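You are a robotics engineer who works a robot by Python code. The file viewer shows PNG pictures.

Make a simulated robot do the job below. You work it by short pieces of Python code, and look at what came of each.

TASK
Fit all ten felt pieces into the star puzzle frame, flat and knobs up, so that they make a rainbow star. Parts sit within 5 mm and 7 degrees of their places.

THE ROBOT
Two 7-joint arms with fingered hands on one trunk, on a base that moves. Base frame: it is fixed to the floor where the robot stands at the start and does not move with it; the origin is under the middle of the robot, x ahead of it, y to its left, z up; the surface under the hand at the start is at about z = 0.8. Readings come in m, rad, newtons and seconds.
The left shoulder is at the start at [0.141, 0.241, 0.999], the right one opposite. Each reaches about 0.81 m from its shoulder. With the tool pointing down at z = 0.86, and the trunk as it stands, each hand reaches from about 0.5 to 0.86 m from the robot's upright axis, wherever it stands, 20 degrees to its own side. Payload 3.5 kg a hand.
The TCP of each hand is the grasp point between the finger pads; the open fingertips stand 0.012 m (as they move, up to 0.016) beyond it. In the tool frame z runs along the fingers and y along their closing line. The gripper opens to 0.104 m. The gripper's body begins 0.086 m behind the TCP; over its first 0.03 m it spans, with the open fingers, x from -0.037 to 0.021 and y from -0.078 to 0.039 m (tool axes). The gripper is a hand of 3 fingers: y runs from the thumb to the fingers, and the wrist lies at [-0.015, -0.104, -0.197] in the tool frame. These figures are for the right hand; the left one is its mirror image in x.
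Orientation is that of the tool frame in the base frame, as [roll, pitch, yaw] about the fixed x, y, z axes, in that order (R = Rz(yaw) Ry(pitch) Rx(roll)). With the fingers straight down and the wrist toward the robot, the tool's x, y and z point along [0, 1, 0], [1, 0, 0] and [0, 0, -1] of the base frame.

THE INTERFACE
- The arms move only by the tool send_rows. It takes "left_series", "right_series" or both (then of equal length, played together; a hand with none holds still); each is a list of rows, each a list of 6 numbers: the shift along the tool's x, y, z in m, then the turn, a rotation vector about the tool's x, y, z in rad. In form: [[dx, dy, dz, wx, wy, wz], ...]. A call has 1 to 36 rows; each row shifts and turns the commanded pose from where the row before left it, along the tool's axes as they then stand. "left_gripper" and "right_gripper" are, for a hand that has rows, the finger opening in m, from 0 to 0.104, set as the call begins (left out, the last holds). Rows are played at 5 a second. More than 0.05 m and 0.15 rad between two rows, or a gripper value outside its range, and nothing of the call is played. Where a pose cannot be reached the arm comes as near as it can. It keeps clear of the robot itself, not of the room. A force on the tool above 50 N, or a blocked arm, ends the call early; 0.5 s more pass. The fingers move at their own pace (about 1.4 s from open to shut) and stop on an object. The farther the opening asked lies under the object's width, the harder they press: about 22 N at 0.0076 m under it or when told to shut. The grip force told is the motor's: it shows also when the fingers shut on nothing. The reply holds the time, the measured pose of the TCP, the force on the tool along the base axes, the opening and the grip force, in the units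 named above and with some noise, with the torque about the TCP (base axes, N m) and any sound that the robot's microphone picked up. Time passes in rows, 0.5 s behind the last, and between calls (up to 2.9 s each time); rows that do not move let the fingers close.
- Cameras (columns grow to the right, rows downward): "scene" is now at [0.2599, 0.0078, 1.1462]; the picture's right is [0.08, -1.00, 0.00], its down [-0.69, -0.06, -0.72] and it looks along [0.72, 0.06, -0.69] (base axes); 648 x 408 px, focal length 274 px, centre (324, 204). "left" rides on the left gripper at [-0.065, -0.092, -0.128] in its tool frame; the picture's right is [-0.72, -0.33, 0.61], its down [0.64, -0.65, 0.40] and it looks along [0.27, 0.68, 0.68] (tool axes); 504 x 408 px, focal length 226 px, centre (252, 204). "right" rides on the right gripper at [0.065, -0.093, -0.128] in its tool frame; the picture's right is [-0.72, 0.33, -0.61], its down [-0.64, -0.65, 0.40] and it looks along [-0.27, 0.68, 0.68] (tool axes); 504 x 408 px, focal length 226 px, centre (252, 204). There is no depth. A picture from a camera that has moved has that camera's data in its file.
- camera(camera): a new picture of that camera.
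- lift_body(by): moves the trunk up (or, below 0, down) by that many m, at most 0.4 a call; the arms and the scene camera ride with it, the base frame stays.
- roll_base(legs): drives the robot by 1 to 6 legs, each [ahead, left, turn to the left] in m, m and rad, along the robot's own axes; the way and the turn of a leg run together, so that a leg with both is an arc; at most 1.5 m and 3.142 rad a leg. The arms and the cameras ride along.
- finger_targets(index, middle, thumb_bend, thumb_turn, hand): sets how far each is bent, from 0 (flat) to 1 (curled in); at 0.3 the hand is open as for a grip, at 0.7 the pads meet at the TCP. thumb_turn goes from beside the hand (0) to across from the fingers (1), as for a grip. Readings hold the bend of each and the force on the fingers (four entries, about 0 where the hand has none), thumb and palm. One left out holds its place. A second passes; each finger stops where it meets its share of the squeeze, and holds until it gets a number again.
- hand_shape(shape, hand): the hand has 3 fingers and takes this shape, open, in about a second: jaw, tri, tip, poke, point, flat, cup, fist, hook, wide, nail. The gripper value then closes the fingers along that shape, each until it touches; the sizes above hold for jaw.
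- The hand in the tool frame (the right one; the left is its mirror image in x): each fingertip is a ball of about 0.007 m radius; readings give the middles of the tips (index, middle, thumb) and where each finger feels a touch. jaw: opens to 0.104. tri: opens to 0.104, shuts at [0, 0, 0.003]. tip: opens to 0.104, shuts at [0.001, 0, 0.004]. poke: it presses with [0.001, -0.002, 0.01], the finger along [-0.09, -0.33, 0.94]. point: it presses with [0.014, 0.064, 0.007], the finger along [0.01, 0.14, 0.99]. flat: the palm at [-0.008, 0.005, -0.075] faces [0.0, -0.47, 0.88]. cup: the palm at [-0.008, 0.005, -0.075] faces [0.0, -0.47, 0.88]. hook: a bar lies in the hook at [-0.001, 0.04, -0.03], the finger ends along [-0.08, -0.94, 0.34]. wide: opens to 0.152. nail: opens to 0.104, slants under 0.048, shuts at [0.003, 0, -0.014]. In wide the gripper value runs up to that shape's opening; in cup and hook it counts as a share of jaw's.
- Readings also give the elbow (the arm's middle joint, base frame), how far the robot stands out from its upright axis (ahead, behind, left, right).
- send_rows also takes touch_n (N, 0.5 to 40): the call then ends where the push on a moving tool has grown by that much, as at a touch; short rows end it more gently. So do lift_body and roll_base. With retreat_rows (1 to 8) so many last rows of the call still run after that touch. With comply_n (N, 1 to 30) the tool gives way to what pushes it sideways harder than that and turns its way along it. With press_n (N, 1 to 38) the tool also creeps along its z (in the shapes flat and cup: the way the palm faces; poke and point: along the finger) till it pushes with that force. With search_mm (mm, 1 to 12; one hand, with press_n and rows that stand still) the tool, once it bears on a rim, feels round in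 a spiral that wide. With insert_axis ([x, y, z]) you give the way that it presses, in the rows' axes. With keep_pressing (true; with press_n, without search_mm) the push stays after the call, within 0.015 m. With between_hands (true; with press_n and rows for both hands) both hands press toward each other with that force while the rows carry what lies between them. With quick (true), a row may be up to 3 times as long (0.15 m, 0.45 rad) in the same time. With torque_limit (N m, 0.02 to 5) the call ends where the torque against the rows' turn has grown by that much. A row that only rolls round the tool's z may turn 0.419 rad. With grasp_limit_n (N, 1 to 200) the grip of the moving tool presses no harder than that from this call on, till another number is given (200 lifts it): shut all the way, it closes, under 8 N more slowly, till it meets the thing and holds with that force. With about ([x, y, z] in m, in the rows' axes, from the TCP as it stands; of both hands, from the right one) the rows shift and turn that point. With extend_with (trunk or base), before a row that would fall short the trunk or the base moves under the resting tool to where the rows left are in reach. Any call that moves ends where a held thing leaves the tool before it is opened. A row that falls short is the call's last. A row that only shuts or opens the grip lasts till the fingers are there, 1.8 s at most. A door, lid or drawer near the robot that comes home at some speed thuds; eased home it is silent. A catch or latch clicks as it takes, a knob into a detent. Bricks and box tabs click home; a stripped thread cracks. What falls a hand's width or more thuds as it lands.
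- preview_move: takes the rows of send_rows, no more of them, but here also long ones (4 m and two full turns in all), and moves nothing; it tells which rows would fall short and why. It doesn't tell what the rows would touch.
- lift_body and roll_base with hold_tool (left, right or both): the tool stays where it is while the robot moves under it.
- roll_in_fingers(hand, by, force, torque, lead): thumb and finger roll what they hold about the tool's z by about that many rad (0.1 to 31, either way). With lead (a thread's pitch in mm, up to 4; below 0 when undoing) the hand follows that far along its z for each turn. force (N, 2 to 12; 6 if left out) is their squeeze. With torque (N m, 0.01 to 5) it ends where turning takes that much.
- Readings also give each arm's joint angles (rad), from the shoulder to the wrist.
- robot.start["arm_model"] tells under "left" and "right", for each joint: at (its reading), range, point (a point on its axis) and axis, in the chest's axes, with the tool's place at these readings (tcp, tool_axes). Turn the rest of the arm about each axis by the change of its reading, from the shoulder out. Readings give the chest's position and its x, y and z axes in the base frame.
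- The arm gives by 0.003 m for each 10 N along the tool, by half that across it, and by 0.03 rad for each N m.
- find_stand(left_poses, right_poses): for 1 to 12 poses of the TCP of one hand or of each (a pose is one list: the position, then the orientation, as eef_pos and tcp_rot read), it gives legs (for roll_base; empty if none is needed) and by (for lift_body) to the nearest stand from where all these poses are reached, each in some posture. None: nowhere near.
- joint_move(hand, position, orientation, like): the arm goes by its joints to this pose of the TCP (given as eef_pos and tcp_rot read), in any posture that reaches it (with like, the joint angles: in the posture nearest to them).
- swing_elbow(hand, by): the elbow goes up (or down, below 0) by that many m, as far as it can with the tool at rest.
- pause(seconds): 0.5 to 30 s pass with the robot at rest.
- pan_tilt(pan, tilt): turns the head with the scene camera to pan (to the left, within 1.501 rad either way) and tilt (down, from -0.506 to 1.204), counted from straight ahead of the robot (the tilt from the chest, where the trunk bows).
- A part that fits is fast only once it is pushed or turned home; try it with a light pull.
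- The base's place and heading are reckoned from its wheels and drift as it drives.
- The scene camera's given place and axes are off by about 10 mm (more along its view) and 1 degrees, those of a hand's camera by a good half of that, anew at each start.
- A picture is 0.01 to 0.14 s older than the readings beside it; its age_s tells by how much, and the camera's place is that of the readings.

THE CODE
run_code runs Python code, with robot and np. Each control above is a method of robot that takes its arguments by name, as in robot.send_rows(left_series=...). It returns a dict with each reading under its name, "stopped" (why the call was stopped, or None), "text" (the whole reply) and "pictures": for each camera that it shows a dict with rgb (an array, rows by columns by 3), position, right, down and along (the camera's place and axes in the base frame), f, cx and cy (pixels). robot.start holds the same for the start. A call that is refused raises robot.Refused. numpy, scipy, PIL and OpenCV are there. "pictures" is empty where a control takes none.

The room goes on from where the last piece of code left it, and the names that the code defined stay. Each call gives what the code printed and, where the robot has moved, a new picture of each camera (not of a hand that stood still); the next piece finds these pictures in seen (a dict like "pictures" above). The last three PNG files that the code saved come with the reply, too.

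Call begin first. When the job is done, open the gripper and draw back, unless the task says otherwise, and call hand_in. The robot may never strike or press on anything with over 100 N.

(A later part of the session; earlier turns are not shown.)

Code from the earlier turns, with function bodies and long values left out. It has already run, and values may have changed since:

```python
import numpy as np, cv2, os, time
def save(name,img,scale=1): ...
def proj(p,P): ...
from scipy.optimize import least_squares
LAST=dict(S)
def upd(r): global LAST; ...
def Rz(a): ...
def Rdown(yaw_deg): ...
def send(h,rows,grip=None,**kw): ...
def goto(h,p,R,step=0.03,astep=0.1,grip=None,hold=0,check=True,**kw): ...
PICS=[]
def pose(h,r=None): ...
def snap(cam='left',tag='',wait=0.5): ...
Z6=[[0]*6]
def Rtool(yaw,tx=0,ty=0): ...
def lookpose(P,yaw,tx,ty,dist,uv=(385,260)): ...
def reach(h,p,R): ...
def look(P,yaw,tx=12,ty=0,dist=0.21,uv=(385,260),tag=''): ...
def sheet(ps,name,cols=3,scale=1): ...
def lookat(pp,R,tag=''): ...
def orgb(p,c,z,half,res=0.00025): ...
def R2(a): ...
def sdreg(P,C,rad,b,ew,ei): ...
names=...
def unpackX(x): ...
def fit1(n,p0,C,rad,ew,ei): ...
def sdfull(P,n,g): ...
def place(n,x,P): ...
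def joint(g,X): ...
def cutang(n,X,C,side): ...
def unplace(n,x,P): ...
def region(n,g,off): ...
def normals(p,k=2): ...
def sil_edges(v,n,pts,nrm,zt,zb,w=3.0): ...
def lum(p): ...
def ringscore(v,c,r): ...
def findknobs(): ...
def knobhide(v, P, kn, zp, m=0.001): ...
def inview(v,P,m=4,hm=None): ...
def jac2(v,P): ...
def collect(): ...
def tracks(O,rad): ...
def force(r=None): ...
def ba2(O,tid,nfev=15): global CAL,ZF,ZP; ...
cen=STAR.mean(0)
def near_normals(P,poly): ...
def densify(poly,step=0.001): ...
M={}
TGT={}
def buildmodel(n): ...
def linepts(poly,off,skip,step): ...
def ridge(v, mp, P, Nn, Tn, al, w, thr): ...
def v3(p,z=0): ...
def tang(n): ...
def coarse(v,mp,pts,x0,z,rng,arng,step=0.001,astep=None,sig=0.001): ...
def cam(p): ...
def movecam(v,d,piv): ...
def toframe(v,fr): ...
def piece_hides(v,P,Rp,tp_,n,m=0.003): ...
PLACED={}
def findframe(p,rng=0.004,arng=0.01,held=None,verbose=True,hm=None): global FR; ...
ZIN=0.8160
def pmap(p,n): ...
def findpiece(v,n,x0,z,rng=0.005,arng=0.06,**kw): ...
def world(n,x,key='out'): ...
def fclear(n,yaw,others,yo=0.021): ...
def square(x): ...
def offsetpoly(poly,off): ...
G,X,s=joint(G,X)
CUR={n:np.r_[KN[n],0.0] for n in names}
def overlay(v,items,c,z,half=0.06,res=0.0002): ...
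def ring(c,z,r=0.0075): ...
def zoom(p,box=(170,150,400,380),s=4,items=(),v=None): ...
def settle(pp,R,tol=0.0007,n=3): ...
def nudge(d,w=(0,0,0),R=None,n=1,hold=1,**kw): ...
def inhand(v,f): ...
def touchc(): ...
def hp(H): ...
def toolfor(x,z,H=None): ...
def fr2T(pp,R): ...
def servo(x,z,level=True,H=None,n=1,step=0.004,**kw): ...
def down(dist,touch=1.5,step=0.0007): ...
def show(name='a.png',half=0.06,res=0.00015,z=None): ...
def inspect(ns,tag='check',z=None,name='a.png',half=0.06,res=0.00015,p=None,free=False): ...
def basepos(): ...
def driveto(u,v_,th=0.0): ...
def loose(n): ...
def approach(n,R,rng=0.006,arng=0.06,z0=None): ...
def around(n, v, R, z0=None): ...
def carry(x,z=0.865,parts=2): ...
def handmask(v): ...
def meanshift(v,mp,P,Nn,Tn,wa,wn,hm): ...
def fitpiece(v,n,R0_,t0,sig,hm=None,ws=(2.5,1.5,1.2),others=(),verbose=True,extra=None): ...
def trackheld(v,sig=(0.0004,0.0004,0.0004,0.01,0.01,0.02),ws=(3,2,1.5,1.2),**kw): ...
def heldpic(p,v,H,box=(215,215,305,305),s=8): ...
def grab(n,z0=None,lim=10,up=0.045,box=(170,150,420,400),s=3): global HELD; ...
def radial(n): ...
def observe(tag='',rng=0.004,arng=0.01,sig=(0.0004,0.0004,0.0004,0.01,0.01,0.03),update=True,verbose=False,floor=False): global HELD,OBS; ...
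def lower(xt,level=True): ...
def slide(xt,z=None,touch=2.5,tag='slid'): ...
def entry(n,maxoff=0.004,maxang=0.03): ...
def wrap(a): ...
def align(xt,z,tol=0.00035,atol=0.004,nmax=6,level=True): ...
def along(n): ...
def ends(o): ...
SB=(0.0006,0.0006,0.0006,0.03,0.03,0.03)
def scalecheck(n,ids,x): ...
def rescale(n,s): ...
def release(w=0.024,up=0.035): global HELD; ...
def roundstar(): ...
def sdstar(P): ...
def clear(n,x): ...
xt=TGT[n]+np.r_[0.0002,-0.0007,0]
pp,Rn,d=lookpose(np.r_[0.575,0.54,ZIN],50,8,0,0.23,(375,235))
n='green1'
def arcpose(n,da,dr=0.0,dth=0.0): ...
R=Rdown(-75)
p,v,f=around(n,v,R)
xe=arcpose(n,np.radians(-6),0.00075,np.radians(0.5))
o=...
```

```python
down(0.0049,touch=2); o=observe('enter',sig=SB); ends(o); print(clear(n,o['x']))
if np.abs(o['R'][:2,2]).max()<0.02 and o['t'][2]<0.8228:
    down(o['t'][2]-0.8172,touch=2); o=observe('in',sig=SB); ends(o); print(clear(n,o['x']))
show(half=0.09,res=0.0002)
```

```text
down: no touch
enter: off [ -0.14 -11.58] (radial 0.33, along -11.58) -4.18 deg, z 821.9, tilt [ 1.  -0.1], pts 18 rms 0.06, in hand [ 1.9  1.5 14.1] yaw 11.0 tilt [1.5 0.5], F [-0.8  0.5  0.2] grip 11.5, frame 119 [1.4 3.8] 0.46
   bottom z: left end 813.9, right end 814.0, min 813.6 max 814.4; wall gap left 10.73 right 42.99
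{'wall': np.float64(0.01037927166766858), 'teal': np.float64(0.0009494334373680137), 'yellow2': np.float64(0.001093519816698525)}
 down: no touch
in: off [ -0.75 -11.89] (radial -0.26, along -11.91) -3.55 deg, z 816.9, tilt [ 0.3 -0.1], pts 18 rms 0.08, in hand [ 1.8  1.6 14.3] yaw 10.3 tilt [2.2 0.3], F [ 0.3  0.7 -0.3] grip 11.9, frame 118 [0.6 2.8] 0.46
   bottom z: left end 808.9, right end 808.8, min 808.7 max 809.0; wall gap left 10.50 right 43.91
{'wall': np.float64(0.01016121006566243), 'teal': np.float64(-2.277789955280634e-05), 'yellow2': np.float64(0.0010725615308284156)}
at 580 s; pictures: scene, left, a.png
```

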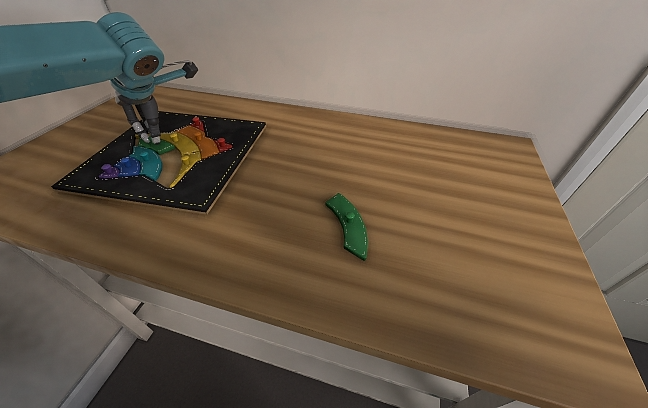

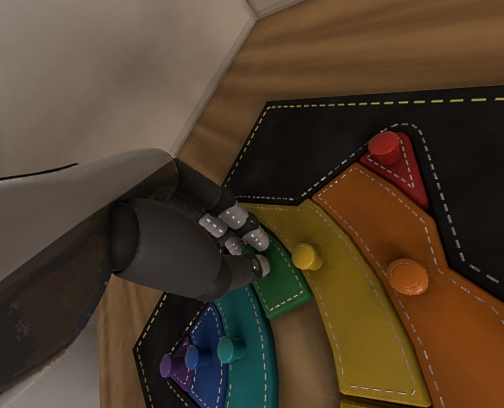

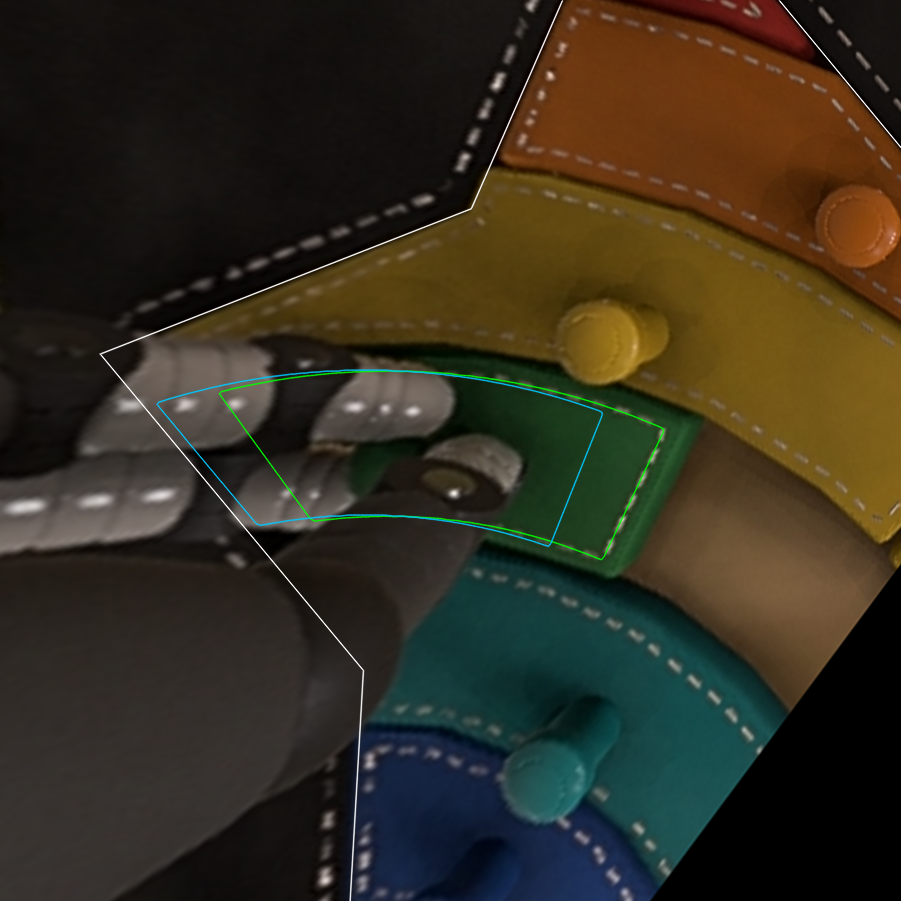

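```python
for da,dr in[(-3,0.0004),(-0.6,0.0002),(0.35,0.0001)]:
    o=slide(arcpose(n,np.radians(da),dr),z=0.8167); print(clear(n,o['x']))
for k in range(2):
    if o['e'][:2]@along(n)>0.0003: break
    o=slide(arcpose(n,np.radians(0.35),0.0001),z=0.8165); print(clear(n,o['x']))
down(0.001,touch=1.5,step=0.0005)
send('left',Z6*6,grip=0.0,grasp_limit_n=3); o=observe('soft',sig=SB)
release()
pp,Rn,d=lookpose(np.r_[0.6,0.61,ZIN],60,8,0,0.25,(375,235))
goto('left',pp,Rn,grip=0.03,hold=1,check=False)
v=inspect(['teal','yellow1','yellow2','green1'],half=0.13,res=0.00033)
n='green2'; xe=entry(n,0.003,0.02)
print([(y,int(fclear(n,y,[k for k in names if k!=n])*1000)) for y in range(-30,91,10)])
```

```text
slid: off [ 0.42 -6.1 ] (radial 0.67, along -6.08) -2.04 deg, z 816.7, tilt [ 0.3 -0.1], pts 18 rms 0.08, in hand [ 1.9  1.6 14.4] yaw 9.3 tilt [2.1 0.3], F [-0.3  0.7  0.4] grip 12.3, frame 114 [0.2 2.2] 0.49
{'wall': np.float64(0.00631973441225077), 'teal': np.float64(0.0010693033122692278), 'yellow2': np.float64(0.001113957640086066)}
slid: off [-0.44 -1.99] (radial -0.36, along -2.00) -0.51 deg, z 816.6, tilt [0.3 0. ], pts 18 rms 0.07, in hand [ 1.9  1.6 14.5] yaw 9.3 tilt [2.1 0.3], F [-0.6  0.   0.5] grip 11.7, frame 117 [1.  3.8] 0.65
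{'wall': np.float64(0.0024950750663765946), 'teal': np.float64(0.00015600988977327598), 'yellow2': np.float64(0.0018605683734503377)}
slid: off [0.18 1.34] (radial 0.12, along 1.35) -0.13 deg, z 816.8, tilt [0.6 0. ], pts 17 rms 0.07, in hand [ 2.   1.6 14.5] yaw 9.9 tilt [1.9 0.4], F [-0.6 -0.9  1.1] grip 12.0, frame 114 [0.3 1.9] 0.49
{'wall': np.float64(0.00029946426455824173), 'teal': np.float64(0.0006318348656936018), 'yellow2': np.float64(0.0004386107597566631)}
 down: no touch
soft: off [0.51 1.1 ] (radial 0.46, along 1.12) -0.30 deg, z 816.4, tilt [ 0.1 -0.4], pts 18 rms 0.08, in hand [ 1.2  1.5 14.6] yaw 10.1 tilt [ 2.2 -0.1], F [-1.1  1.1  0.5] grip 3.3, frame 114 [0.3 1.9] 0.45
 opened 0.0216 [0.3 0.5 0.3] [0.0, 0.0, 0.0, 0.0, 0.0, 0.0]
 frame: 184/184 pts, rms 0.11px, FR [1.7 3.8] 0.44deg, dz 0.2, tilt [-0.1  -0.05], sd [0.12 0.12 0.11]
teal: off [-0.25 -0.27] mm 0.07 deg, pts 56 sd [0.05 0.05] | free fit z 816.1+-0.4 tilt [-0.   1.3]+-[0.6 0.8]
yellow1: off [ 0.67 -0.88] mm -0.03 deg, pts 26 sd [0.06 0.05] | free fit z 816.4+-0.6 tilt [ 0.1 -4.6]+-[2.7 1.3]
yellow2: off [0.98 0.1 ] mm 0.12 deg, pts 71 sd [0.04 0.05] | free fit z 816.5+-0.4 tilt [ 0.  -0.1]+-[0.3 0.5]
green1: off [1.4 0.4] mm -0.48 deg, pts 39 sd [0.05 0.07] | free fit z 815.8+-0.8 tilt [ 0.5 -0.2]+-[0.5 0.8]
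entry [ 0.42 -0.23  0.29] {'wall': np.float64(1.81), 'teal': np.float64(1.64), 'yellow2': np.float64(1.71), 'yellow1': np.float64(1.67), 'green1': np.float64(1.91)}
[(-30, 4), (-20, 7), (-10, 11), (0, 15), (10, 19), (20, 23), (30, 20), (40, 16), (50, 12), (60, 8), (70, 4), (80, 0), (90, -2)]
at 595 s; pictures: scene, left, a.png
```

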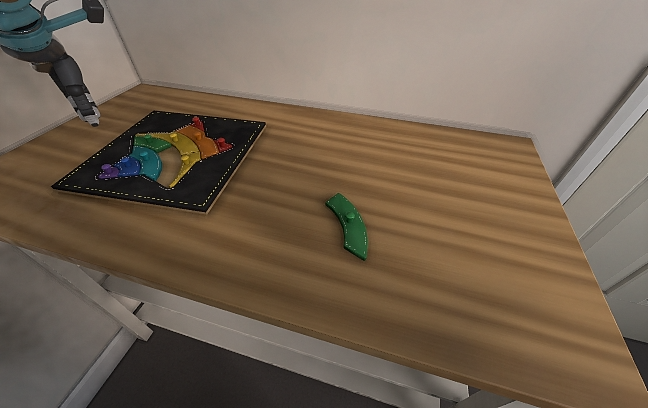

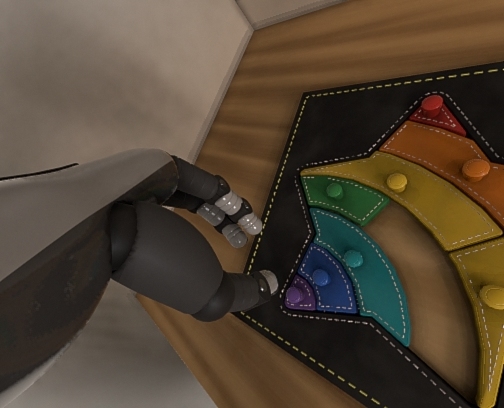

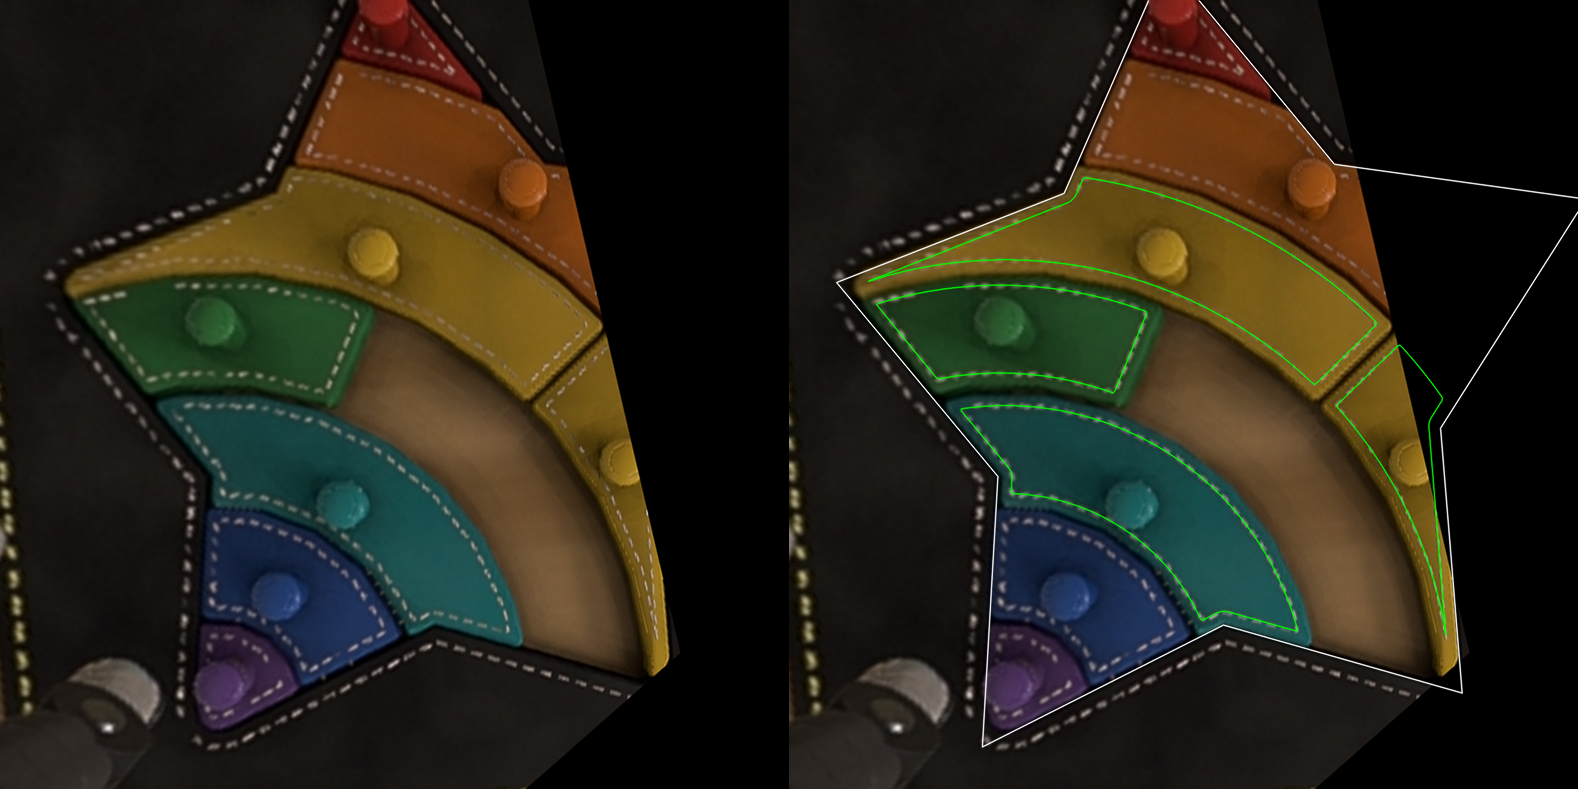

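```python
CUR[n]=loose(n); R=Rdown(47)
print(reach('left',np.r_[CUR[n][:2],0.83],R))
goto('left',np.array([0.56,0.40,0.905]),Rdown(47),check=False)
p,v,f=approach(n,R,rng=0.008); p,v,f=around(n,v,R)
grab(n,box=(150,130,430,408),s=2.6,lim=12,up=0.045)
if carry(xe,0.868,2):
    o=observe('hover',0.008,0.02,sig=(0.001,0.001,0.001,0.03,0.03,0.06),verbose=True)
    servo(xe,0.846); o=observe('mid',sig=SB)
    servo(xe,0.834); o=observe('mid',sig=SB)
    o=align(xe,0.8262,tol=0.0004,atol=0.005,nmax=6); ends(o); print(clear(n,o['x']), (o['x']-xe)*[1000,1000,57.3])
    show('b.png',half=0.09,res=0.0002)
```

```text
(True, 'every row is in reach')
 green2: 44+43/44 pts, rms 0.10/0.39px, at [540.2 177.1 808.2] yaw 0.4 tilt [-0.  0.] sd [0.05 0.05 0.01] [0.01 0.01 0.05]
 green2: 38+36/38 pts, rms 0.10/0.37px, at [539.4 178.8 808.2] yaw 0.6 tilt [-0. -0.] sd [0.05 0.05 0.01] [0.01 0.01 0.05]
 knob off centre (tool axes, mm) [-0.4  1.9 12.7] F [0.2 0.4 0.9] [0.0, 0.1, 0.0, 0.0, 0.8, 0.0]
 width 0.0038 force 11.6 touch [-0.0004  0.0016  0.0071  0.0039  0.0089  0.0038] [10.0, 10.5, 0.1, 0.0, 13.4, 0.0] F [-0.3  0.8  1.5]
 green2: 42+42/42 pts, rms 0.10/0.43px, at [539.7 179.2 808. ] yaw 0.5 tilt [-0.1  0.1] sd [0.05 0.12 0.18] [0.26 0.17 0.12]
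  in hand [-0.3  1.3 13.2] yaw 136.5 tilt [0.2 0. ]
 green2: 42+42/42 pts, rms 0.08/0.31px, at [539.5 176.9 852.6] yaw -1.5 tilt [-1.1  1.3] sd [0.05 0.12 0.17] [0.27 0.17 0.12]
  in hand [-0.2  1.3 13.3] yaw 138.3 tilt [1.8 0.3] [-0.0006  0.0013  0.0072  0.0044  0.0059  0.004 ]
 yaw [47. 54.]
 stands [0.618, 0.24, 0.496, 0.606] elbow [0.34 0.53 1.1 ]
 stands [0.639, 0.24, 0.572, 0.605] elbow [0.26 0.61 1.07]
 frame: 177/190 pts, rms 0.09px, FR [1.  2.3] 0.53deg, dz -0.8, tilt [ 0.01 -0.  ], sd [0.07 0.05 0.07]
hover: off [ 3.83 -0.54] (radial 2.72, along 2.76) -3.56 deg, z 871.6, tilt [-1.  0.], pts 43 rms 0.10, in hand [-0.4  1.4 13.1] yaw 141.9 tilt [ 2.9 -0.2], F [ 0.1  0.  -0.5] grip 12.5, frame 177 [1.  2.3] 0.53
mid: off [ 0.45 -0.57] (radial 0.72, along 0.02) 1.54 deg, z 844.2, tilt [-0.1  0.3], pts 43 rms 0.11, in hand [-0.5  1.3 13. ] yaw 140.6 tilt [ 2.8 -0.4], F [ 0.8  0.6 -0.2] grip 12.1, frame 163 [1.5 3.3] 0.58
mid: off [0.5 0.7] (radial -0.27, along 0.82) 3.03 deg, z 833.6, tilt [0.8 0.7], pts 15 rms 0.38, in hand [-0.2  2.2 13.1] yaw 138.2 tilt [2.6 0.8], F [-0.3 -0.3 -0.9] grip 8.7, frame 161 [1.4 2.2] 0.41
align0: off [ 0.33 -1.35] (radial 1.28, along -0.54) 3.38 deg, z 826.1, tilt [ 0.4 -1.3], pts 42 rms 0.12, in hand [-0.7  1.  13.4] yaw 134.8 tilt [1.5 0. ], F [-0.3 -0.5  0.6] grip 8.6, frame 164 [0.8 3. ] 0.48
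align1: off [ 0.09 -0.38] (radial 0.36, along -0.16) -2.42 deg, z 825.6, tilt [-0.6  0.3], pts 42 rms 0.12, in hand [-0.6  1.1 13.5] yaw 137.4 tilt [ 2.2 -0.2], F [-0.4  0.2  0.2] grip 11.2, frame 179 [1.4 3. ] 0.53
align2: off [-0.16 -0.15] (radial 0.02, along -0.22) -2.93 deg, z 826.7, tilt [-0.5 -0.2], pts 42 rms 0.10, in hand [ 0.1  1.2 13.3] yaw 140.9 tilt [ 2.3 -0.6], F [-0.7  0.7 -1.2] grip 8.6, frame 166 [1.8 3.2] 0.52
align3: off [0.57 0.34] (radial 0.06, along 0.66) 0.32 deg, z 826.5, tilt [ 0.1 -0.1], pts 42 rms 0.10, in hand [ 0.1  1.1 13.3] yaw 140.9 tilt [ 2.3 -0.7], F [-0.3  0.1 -0.5] grip 9.0, frame 156 [0.6 2.2] 0.52
align4: off [ 0.36 -0.54] (radial 0.65, along -0.03) 2.90 deg, z 826.4, tilt [-0.4 -0.5], pts 42 rms 0.09, in hand [-0.2  1.  13.2] yaw 138.3 tilt [ 2.5 -1.3], F [0.6 0.3 0.3] grip 8.5, frame 159 [-0.4  2.5] 0.52
align5: off [0.07 0.01] (radial 0.04, along 0.06) 0.15 deg, z 826.3, tilt [-0.2  0.2], pts 42 rms 0.09, in hand [-0.2  1.  13.1] yaw 138.2 tilt [ 2.6 -1.3], F [ 0.1  0.4 -1.4] grip 8.0, frame 164 [0.5 2.2] 0.54
   bottom z: left end 818.3, right end 818.3, min 818.2 max 818.4; wall gap left 47.91 right 1.43
{'wall': np.float64(0.001346070198695783), 'teal': np.float64(0.0012114252037173164), 'yellow2': np.float64(0.002081711202084586), 'yellow1': np.float64(0.0020950027676199176), 'green1': np.float64(0.0019075092938124376)} [-0.35465048  0.24048393 -0.13579532]
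at 627 s; pictures: scene, left, a.png, b.png
```

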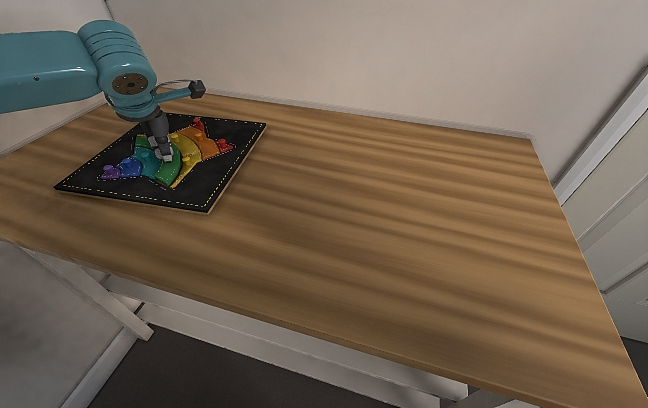

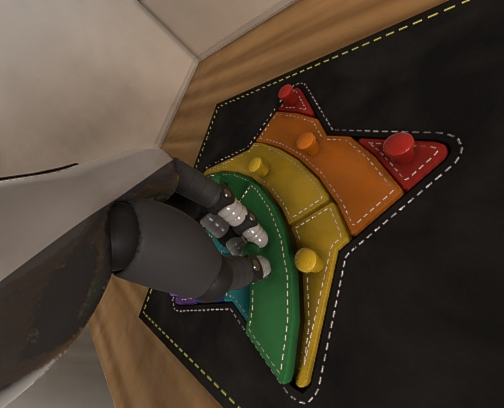

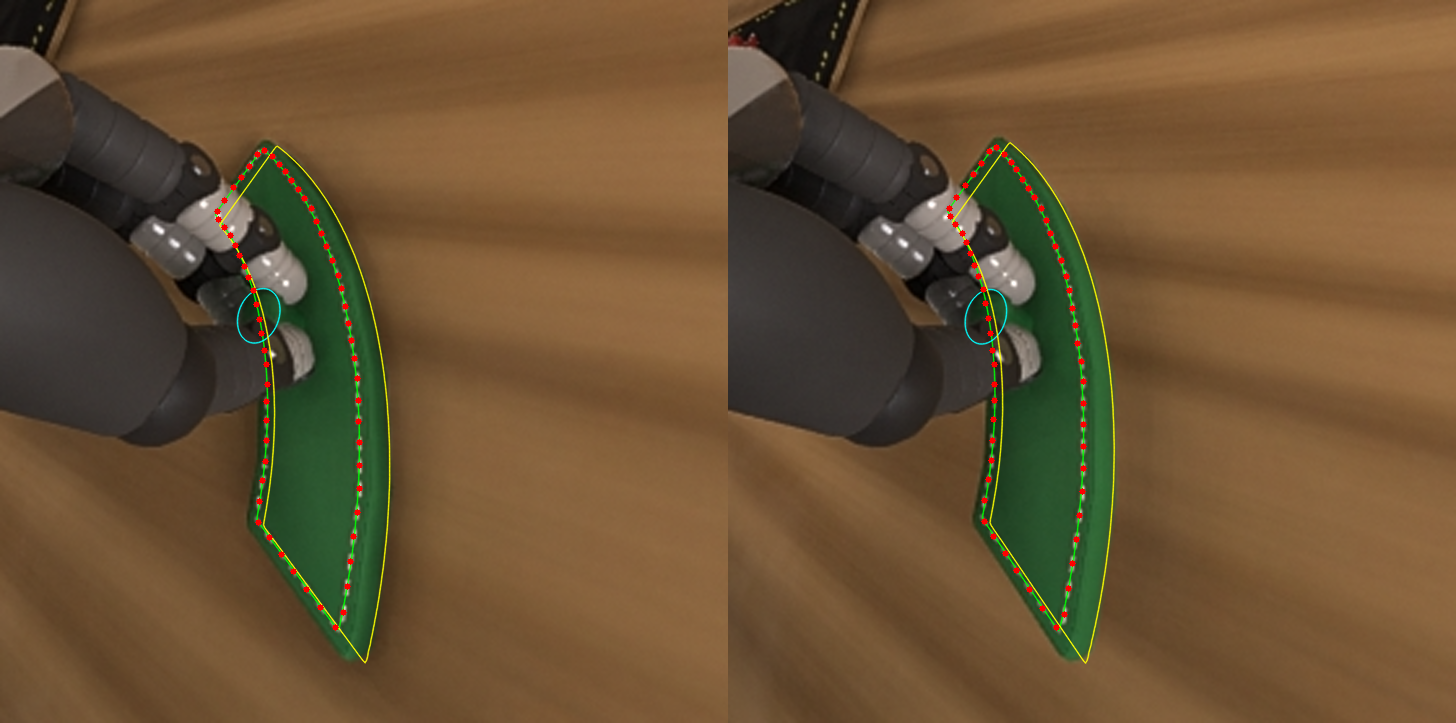

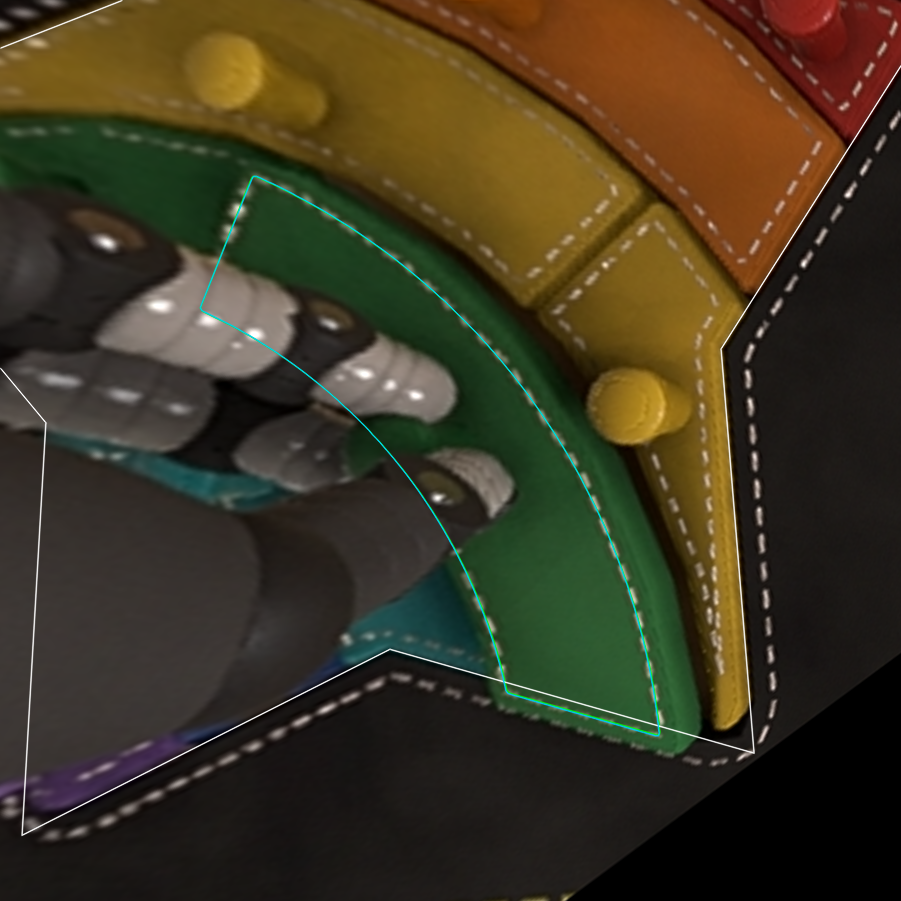

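```python
SC=(0.0008,0.0008,0.0008,0.03,0.03,0.06)
down(0.0045,touch=2); o=observe('enter',sig=SC); ends(o); print(clear(n,o['x']))
Pb=v3(M[n]['out'],-0.008)@o['R'].T+o['t']
if Pb[:,2].max()<0.8153 and o['t'][2]<0.8228:
    down(o['t'][2]-0.8168,touch=2); o=observe('in',sig=SC); ends(o); print(clear(n,o['x']))
show(half=0.09,res=0.0002)
```

```text
down: no touch
enter: off [0.26 0.17] (radial 0.02, along 0.31) -0.73 deg, z 821.7, tilt [0.6 0.3], pts 42 rms 0.11, in hand [-0.3  1.2 13.5] yaw 139.1 tilt [ 2.  -0.8], F [-0.8 -0.8 -0.3] grip 8.7, frame 166 [1.7 3. ] 0.52
   bottom z: left end 813.0, right end 814.4, min 812.9 max 814.5; wall gap left 48.54 right 0.61
{'wall': np.float64(0.0006735960404814065), 'teal': np.float64(0.0003428324850779106), 'yellow2': np.float64(0.0012972506590398644), 'yellow1': np.float64(0.0022246729417948596), 'green1': np.float64(0.0021726658456267976)}
 down: no touch
in: off [0.5  0.18] (radial 0.15, along 0.51) -0.75 deg, z 816.3, tilt [-0.1 -0.1], pts 42 rms 0.12, in hand [-0.3  1.2 13.5] yaw 139.1 tilt [ 2.4 -1.5], F [ 0.  -0.1  0.2] grip 9.0, frame 177 [1.7 2.2] 0.52
   bottom z: left end 808.4, right end 808.1, min 808.1 max 808.4; wall gap left 48.66 right 0.89
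{'wall': np.float64(0.0008798476323990728), 'teal': np.float64(0.00037408607955059954), 'yellow2': np.float64(0.0010624431174923277), 'yellow1': np.float64(0.0020700864842041144), 'green1': np.float64(0.0020753852829755643)}
at 631 s; pictures: scene, left, a.png
```

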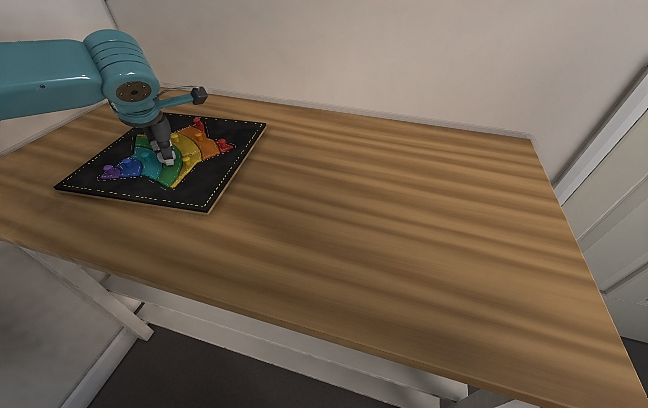

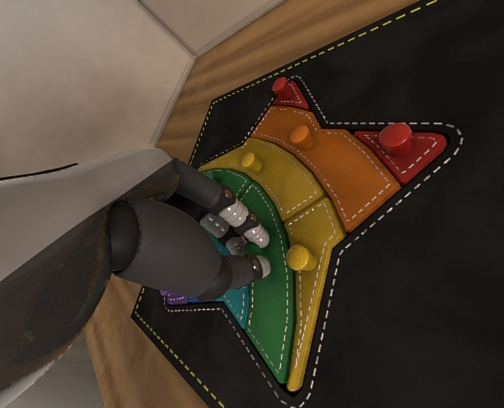

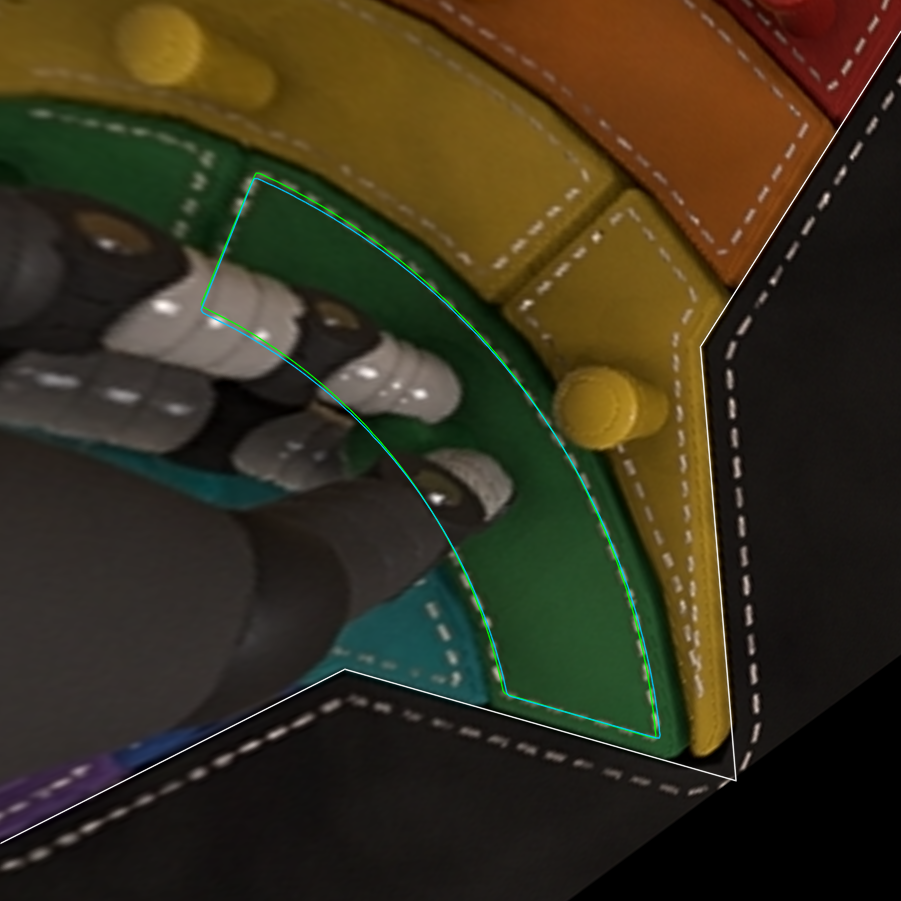

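```python
send('left',Z6*6,grip=0.0,grasp_limit_n=3); o=observe('soft',sig=SC)
release(w=0.023,up=0.045)
FV2=[]
for yaw,tx,dist,P in[(50,8,0.30,(0.61,0.57)),(0,8,0.30,(0.60,0.59)),(90,5,0.28,(0.61,0.59)),(-30,5,0.28,(0.60,0.60))]:
    p=look([*P,0.81],yaw,tx,dist=dist,uv=(370,220),tag='final')
    if p is not None: FV2.append(findframe(p,0.006,0.02))
for pp,R in[([0.62,0.45,0.885],Rtool(70,0)),([0.50,0.58,0.885],Rtool(10,0))]:
    p=lookat(pp,R,'final')
    if p is not None: FV2.append(findframe(p,0.006,0.02))
def multifit(n):
    x0=PLACED[n]; R0_=Rz(x0[2]); t0=np.r_[x0[:2],ZIN]; m=M[n]; meas=[]
    oth=[x for k,x in PLACED.items() if k!=n]
    for v in FV2:
        f=findpiece(v,n,x0,ZIN,0.0,0,others=oth,verbose=False) if inview(v,v3(world(n,x0,'p'),ZIN)).sum()>5 else None
        if f is None: continue
        P=v3(m['p'])@f['R'].T+f['t']; vis=inview(v,P)&~knobhide(v,P,f['t'][:2],ZIN)
        for k in oth: vis&=~knobhide(v,P,k[:2],ZIN)
        ok,uv,un,st=ridge(v,pmap(v,n),P[vis],v3(m['n'][vis])@f['R'].T,v3(tang(m['n'][vis]))@f['R'].T,np.full(vis.sum(),0.0012),1.5,4)
        meas.append((v,v3(m['p'])[vis][ok],uv[ok],un[ok]))
    def T(d): return cv2.Rodrigues(np.array(d[3:6],float))[0]@R0_,t0+d[:3]
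    def res(d):
        R,t=T(d); return np.concatenate([((proj(v,L@R.T+t)-uv)*un).sum(1) for v,L,uv,un in meas])
    s=least_squares(res,np.zeros(6),loss='cauchy',f_scale=0.3,x_scale=[1e-3]*3+[0.02]*3); R,t=T(s.x)
    e=np.r_[t[:2],np.arctan2(R[1,0],R[0,0])]-TGT[n]; Z=(v3(m['out'])@R.T+t)[:,2]
    print(f"{n:8s} off {np.linalg.norm(e[:2])*1000:.1f} mm, {np.degrees(wrap(e[2])):+.1f} deg; top z {t[2]*1000:.1f} (edge {Z.min()*1000:.1f}..{Z.max()*1000:.1f}), tilt {np.degrees(np.linalg.norm(R[:2,2])):.1f} deg; {len(meas)} views, {len(s.fun)} pts, med {np.median(np.abs(s.fun)):.2f}px")
for k in names: multifit(k)
save('a.png',orgb(FV2[0],cen,ZIN,0.17,0.0003)); sheet([PICS[v['id']] for v in FV2],'b.png',3)
```

```text
soft: off [0.5  0.07] (radial 0.25, along 0.44) -0.53 deg, z 816.3, tilt [-0.2  0. ], pts 42 rms 0.09, in hand [-0.4  1.1 13.6] yaw 138.9 tilt [ 2.5 -1.5], F [0.7 0.8 0.1] grip 2.8, frame 176 [1.8 2.2] 0.53
 opened 0.0212 [0.7 0.6 2.7] [2.7, 0.0, 0.0, 0.0, 0.0, 0.0]
212 final 50 [0.542 0.612 0.958] [-0.0645 -0.0916 -0.1292] [0.09 0.17 0.06] [0.609, 0.24, 0.578, 0.605]
 frame: 243/247 pts, rms 0.12px, FR [1.4 2.2] 0.59deg, dz -0.1, tilt [-0.05 -0.08], sd [0.14 0.12 0.12]
213 final 0 [0.587 0.672 0.958] [-0.0653 -0.0916 -0.128 ] [-0.05  0.18  0.01] [0.667, 0.24, 0.623, 0.605]
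 frame: 240/246 pts, rms 0.09px, FR [1.1 2.7] 0.57deg, dz -0.5, tilt [-0.05  0.01], sd [0.11 0.14 0.1 ]
214 final 90 [0.53  0.578 0.939] [-0.0661 -0.0922 -0.1281] [-0.04  0.17  0.01] [0.632, 0.24, 0.563, 0.605]
 frame: 209/210 pts, rms 0.10px, FR [1.6 2.1] 0.44deg, dz -0.6, tilt [-0.01 -0.04], sd [0.13 0.1  0.12]
skip final -30 left hand would fall short: row 14 (row 14: the arm is stretched; short by 0.01 m and 0.122 rad; no clear posture reaches the last pose from here; it does with 
215 final [0.62  0.45  0.884] [0.681, 0.24, 0.494, 0.605] elbow [0.35 0.53 1.09]
 frame: 137/172 pts, rms 0.11px, FR [1.7 2. ] 0.47deg, dz 0.4, tilt [-0.03  0.04], sd [0.13 0.07 0.1 ]
216 final [0.498 0.58  0.886] [0.573, 0.24, 0.603, 0.605] elbow [0.14 0.65 1.  ]
 frame: 162/211 pts, rms 0.10px, FR [0.3 2. ] 0.50deg, dz 0.2, tilt [-0.06  0.07], sd [0.06 0.11 0.12]
green1   off 1.3 mm, -0.5 deg; top z 816.4 (edge 816.1..816.7), tilt 0.6 deg; 3 views, 100 pts, med 0.10px
blue     off 0.9 mm, +0.1 deg; top z 816.3 (edge 816.1..816.5), tilt 0.5 deg; 3 views, 91 pts, med 0.08px
green2   off 0.6 mm, -0.3 deg; top z 816.5 (edge 816.3..816.6), tilt 0.2 deg; 4 views, 222 pts, med 0.09px
yellow1  off 0.8 mm, -0.3 deg; top z 816.6 (edge 816.4..816.9), tilt 0.7 deg; 4 views, 150 pts, med 0.09px
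yellow2  off 0.8 mm, +0.1 deg; top z 816.8 (edge 816.5..817.0), tilt 0.4 deg; 5 views, 226 pts, med 0.18px
red2     off 0.5 mm, -0.5 deg; top z 816.5 (edge 816.3..816.7), tilt 0.6 deg; 4 views, 52 pts, med 0.11px
teal     off 0.5 mm, +0.0 deg; top z 816.5 (edge 816.0..816.9), tilt 0.9 deg; 4 views, 173 pts, med 0.11px
orange   off 0.7 mm, +0.3 deg; top z 816.6 (edge 816.5..816.6), tilt 0.1 deg; 5 views, 259 pts, med 0.13px
red1     off 0.4 mm, +0.6 deg; top z 816.2 (edge 815.8..817.2), tilt 1.5 deg; 5 views, 39 pts, med 0.13px
purple   off 0.8 mm, +0.9 deg; top z 816.3 (edge 815.5..817.5), tilt 3.4 deg; 2 views, 17 pts, med 0.11px
at 652 s; pictures: scene, left, a.png, b.png
```

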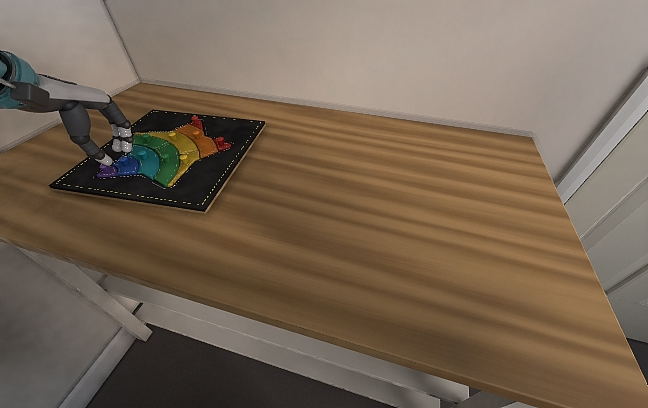

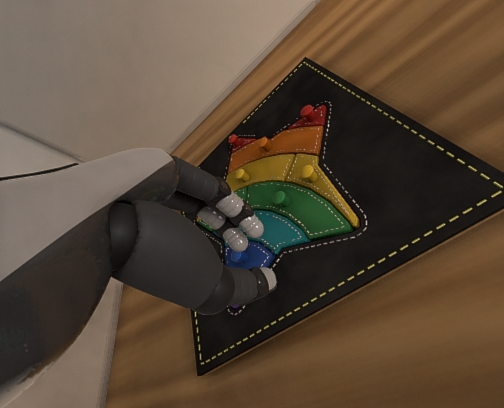

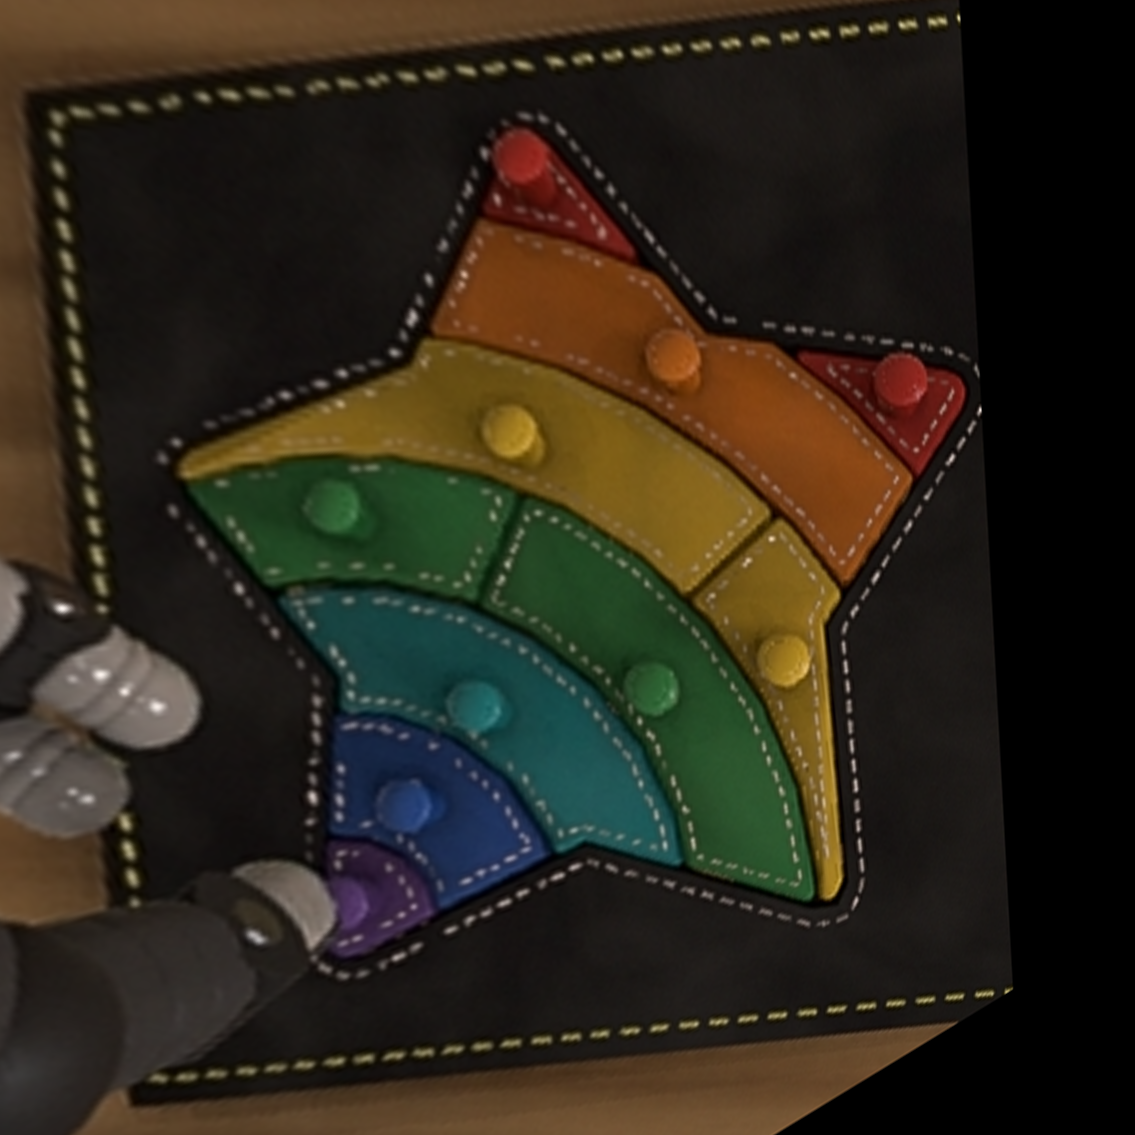

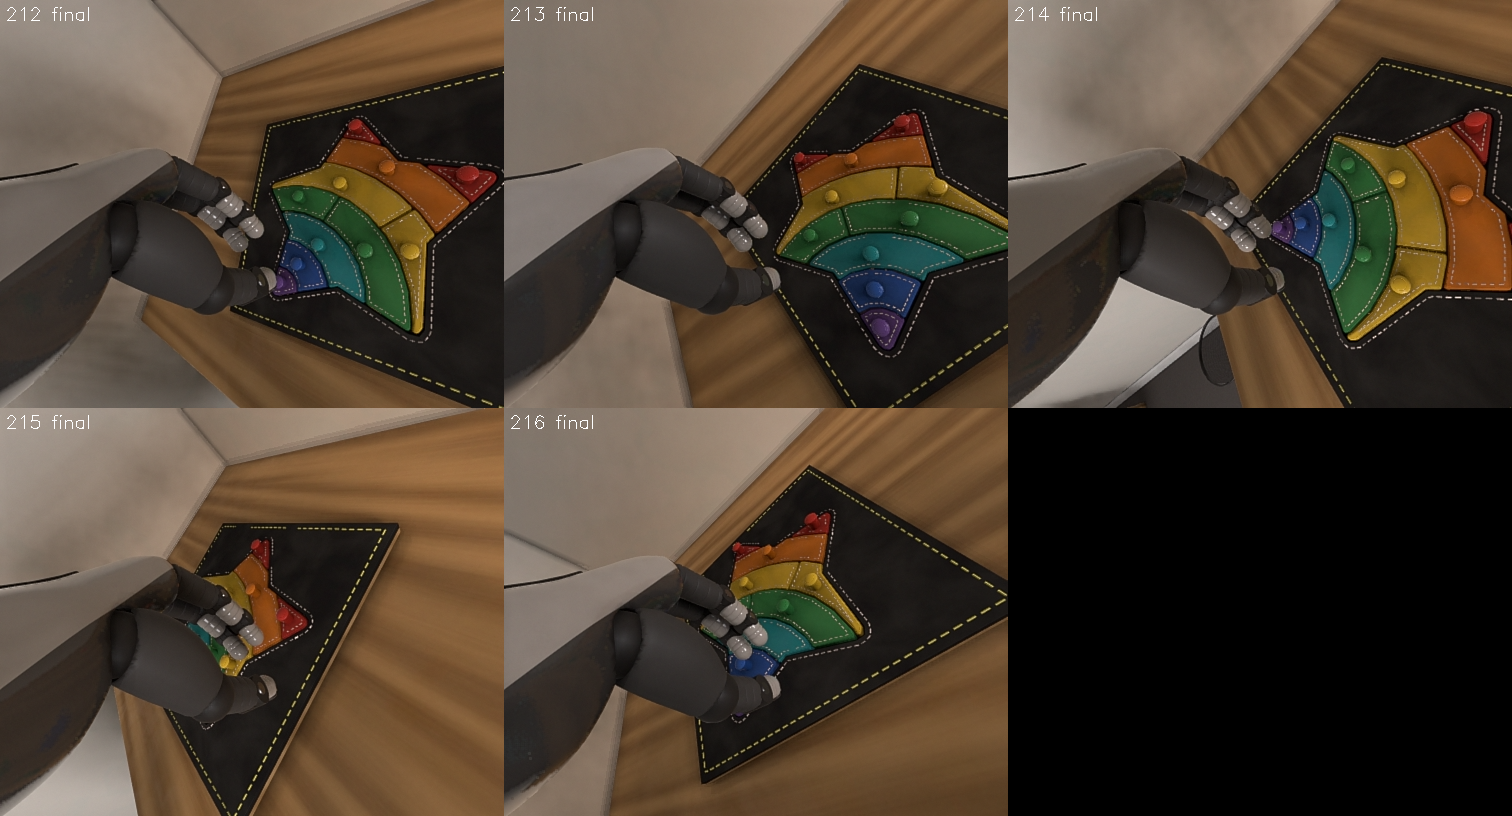

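```python
for pp,R in[([0.47,0.70,0.875],Rtool(20,0)),([0.56,0.69,0.875],Rtool(-20,0))]:
    p=lookat(pp,R,'purple final')
    if p is not None: FV2.append(findframe(p,0.006,0.02))
multifit('purple'); multifit('blue')
nudge([0,0,0.08])
goto('left',np.array([0.47,0.36,1.03]),Rdown(0),check=False)
upd(robot.hand_shape(shape='jaw',hand='left')); send('left',Z6*8,grip=0.104)
upd(robot.pan_tilt(pan=0.8,tilt=0.65)); p=snap('scene',wait=2)
print(pose('left')[0],pose('right')[0],LAST['left_width'],LAST['right_width'])
save('a.png',p['rgb'][80:340,160:500],4)
```

```text
217 purple final [0.473 0.7   0.874] [0.543, 0.24, 0.63, 0.605] elbow [0.11 0.65 0.97]
 frame: 173/218 pts, rms 0.11px, FR [1.7 3.5] 0.48deg, dz 0.6, tilt [-0.01 -0.06], sd [0.05 0.11 0.14]
218 purple final [0.559 0.69  0.874] [0.637, 0.24, 0.685, 0.605] elbow [0.21 0.64 1.03]
 frame: 191/224 pts, rms 0.11px, FR [1.  3.5] 0.51deg, dz 0.6, tilt [-0.14 -0.09], sd [0.04 0.07 0.11]
purple   off 0.7 mm, +1.0 deg; top z 816.5 (edge 816.3..816.7), tilt 0.6 deg; 4 views, 38 pts, med 0.08px
blue     off 0.8 mm, +0.1 deg; top z 816.4 (edge 816.3..816.6), tilt 0.2 deg; 5 views, 156 pts, med 0.11px
[0.46775579 0.36220094 1.0295    ] [ 0.37689506 -0.29132979  1.0511    ] 0.0985 0.1036
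at 666 s; pictures: scene, left, a.png
```

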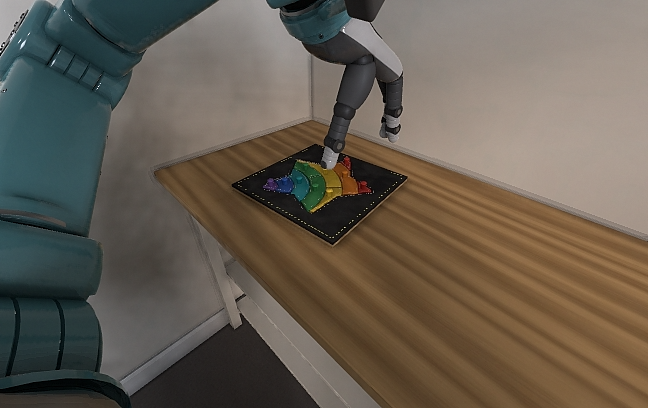

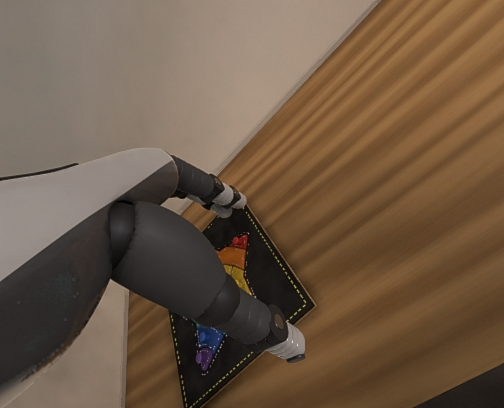

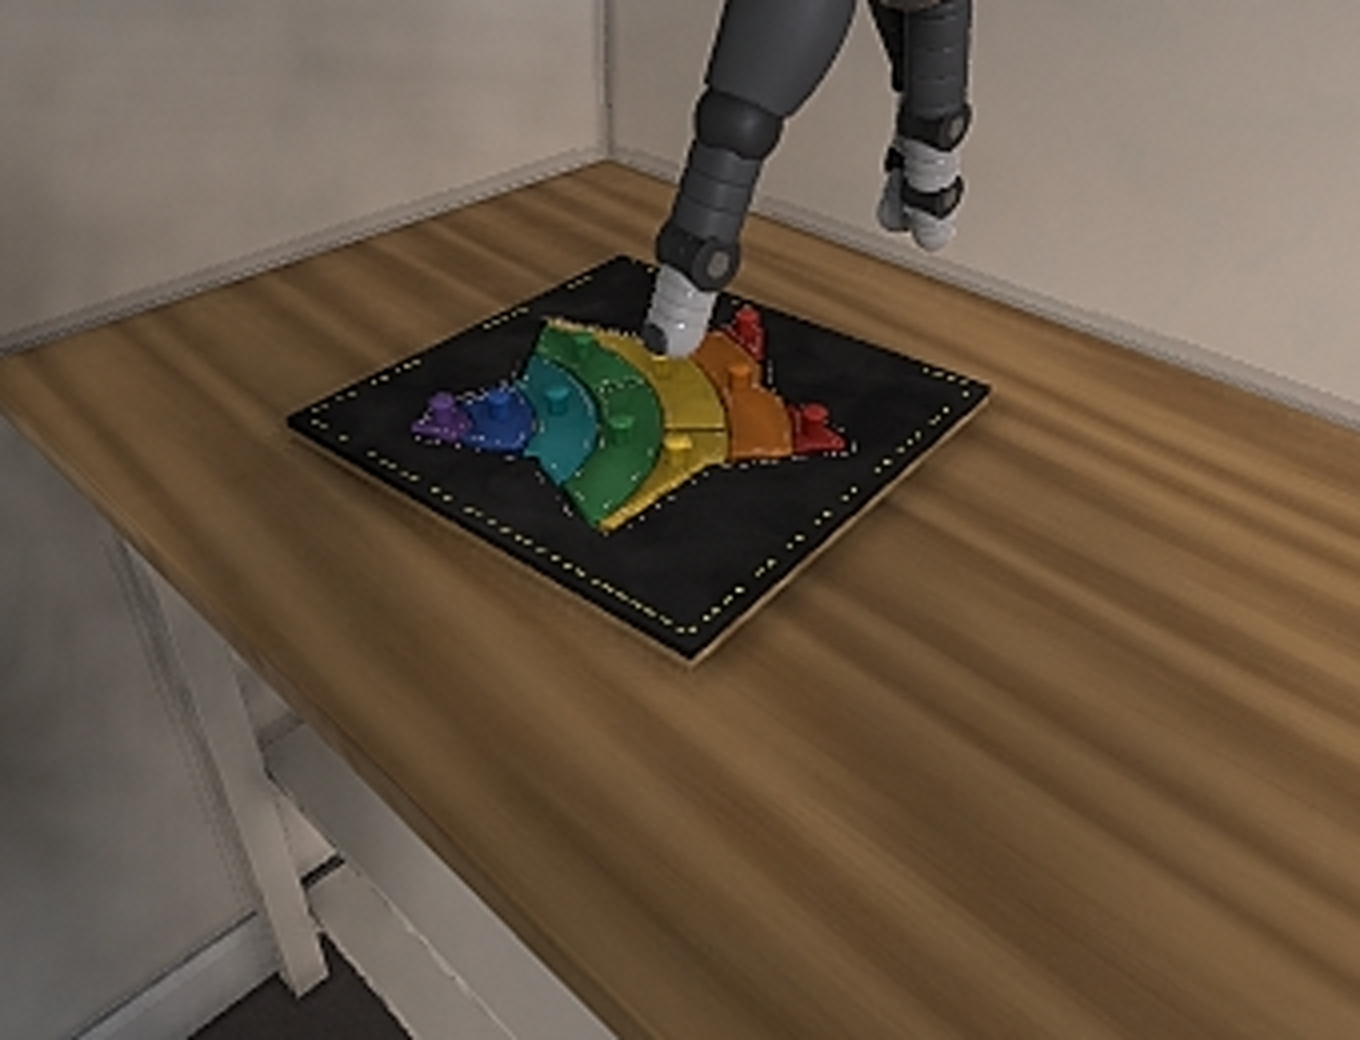

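Request:
hand_in()

```text
Handed in.
```

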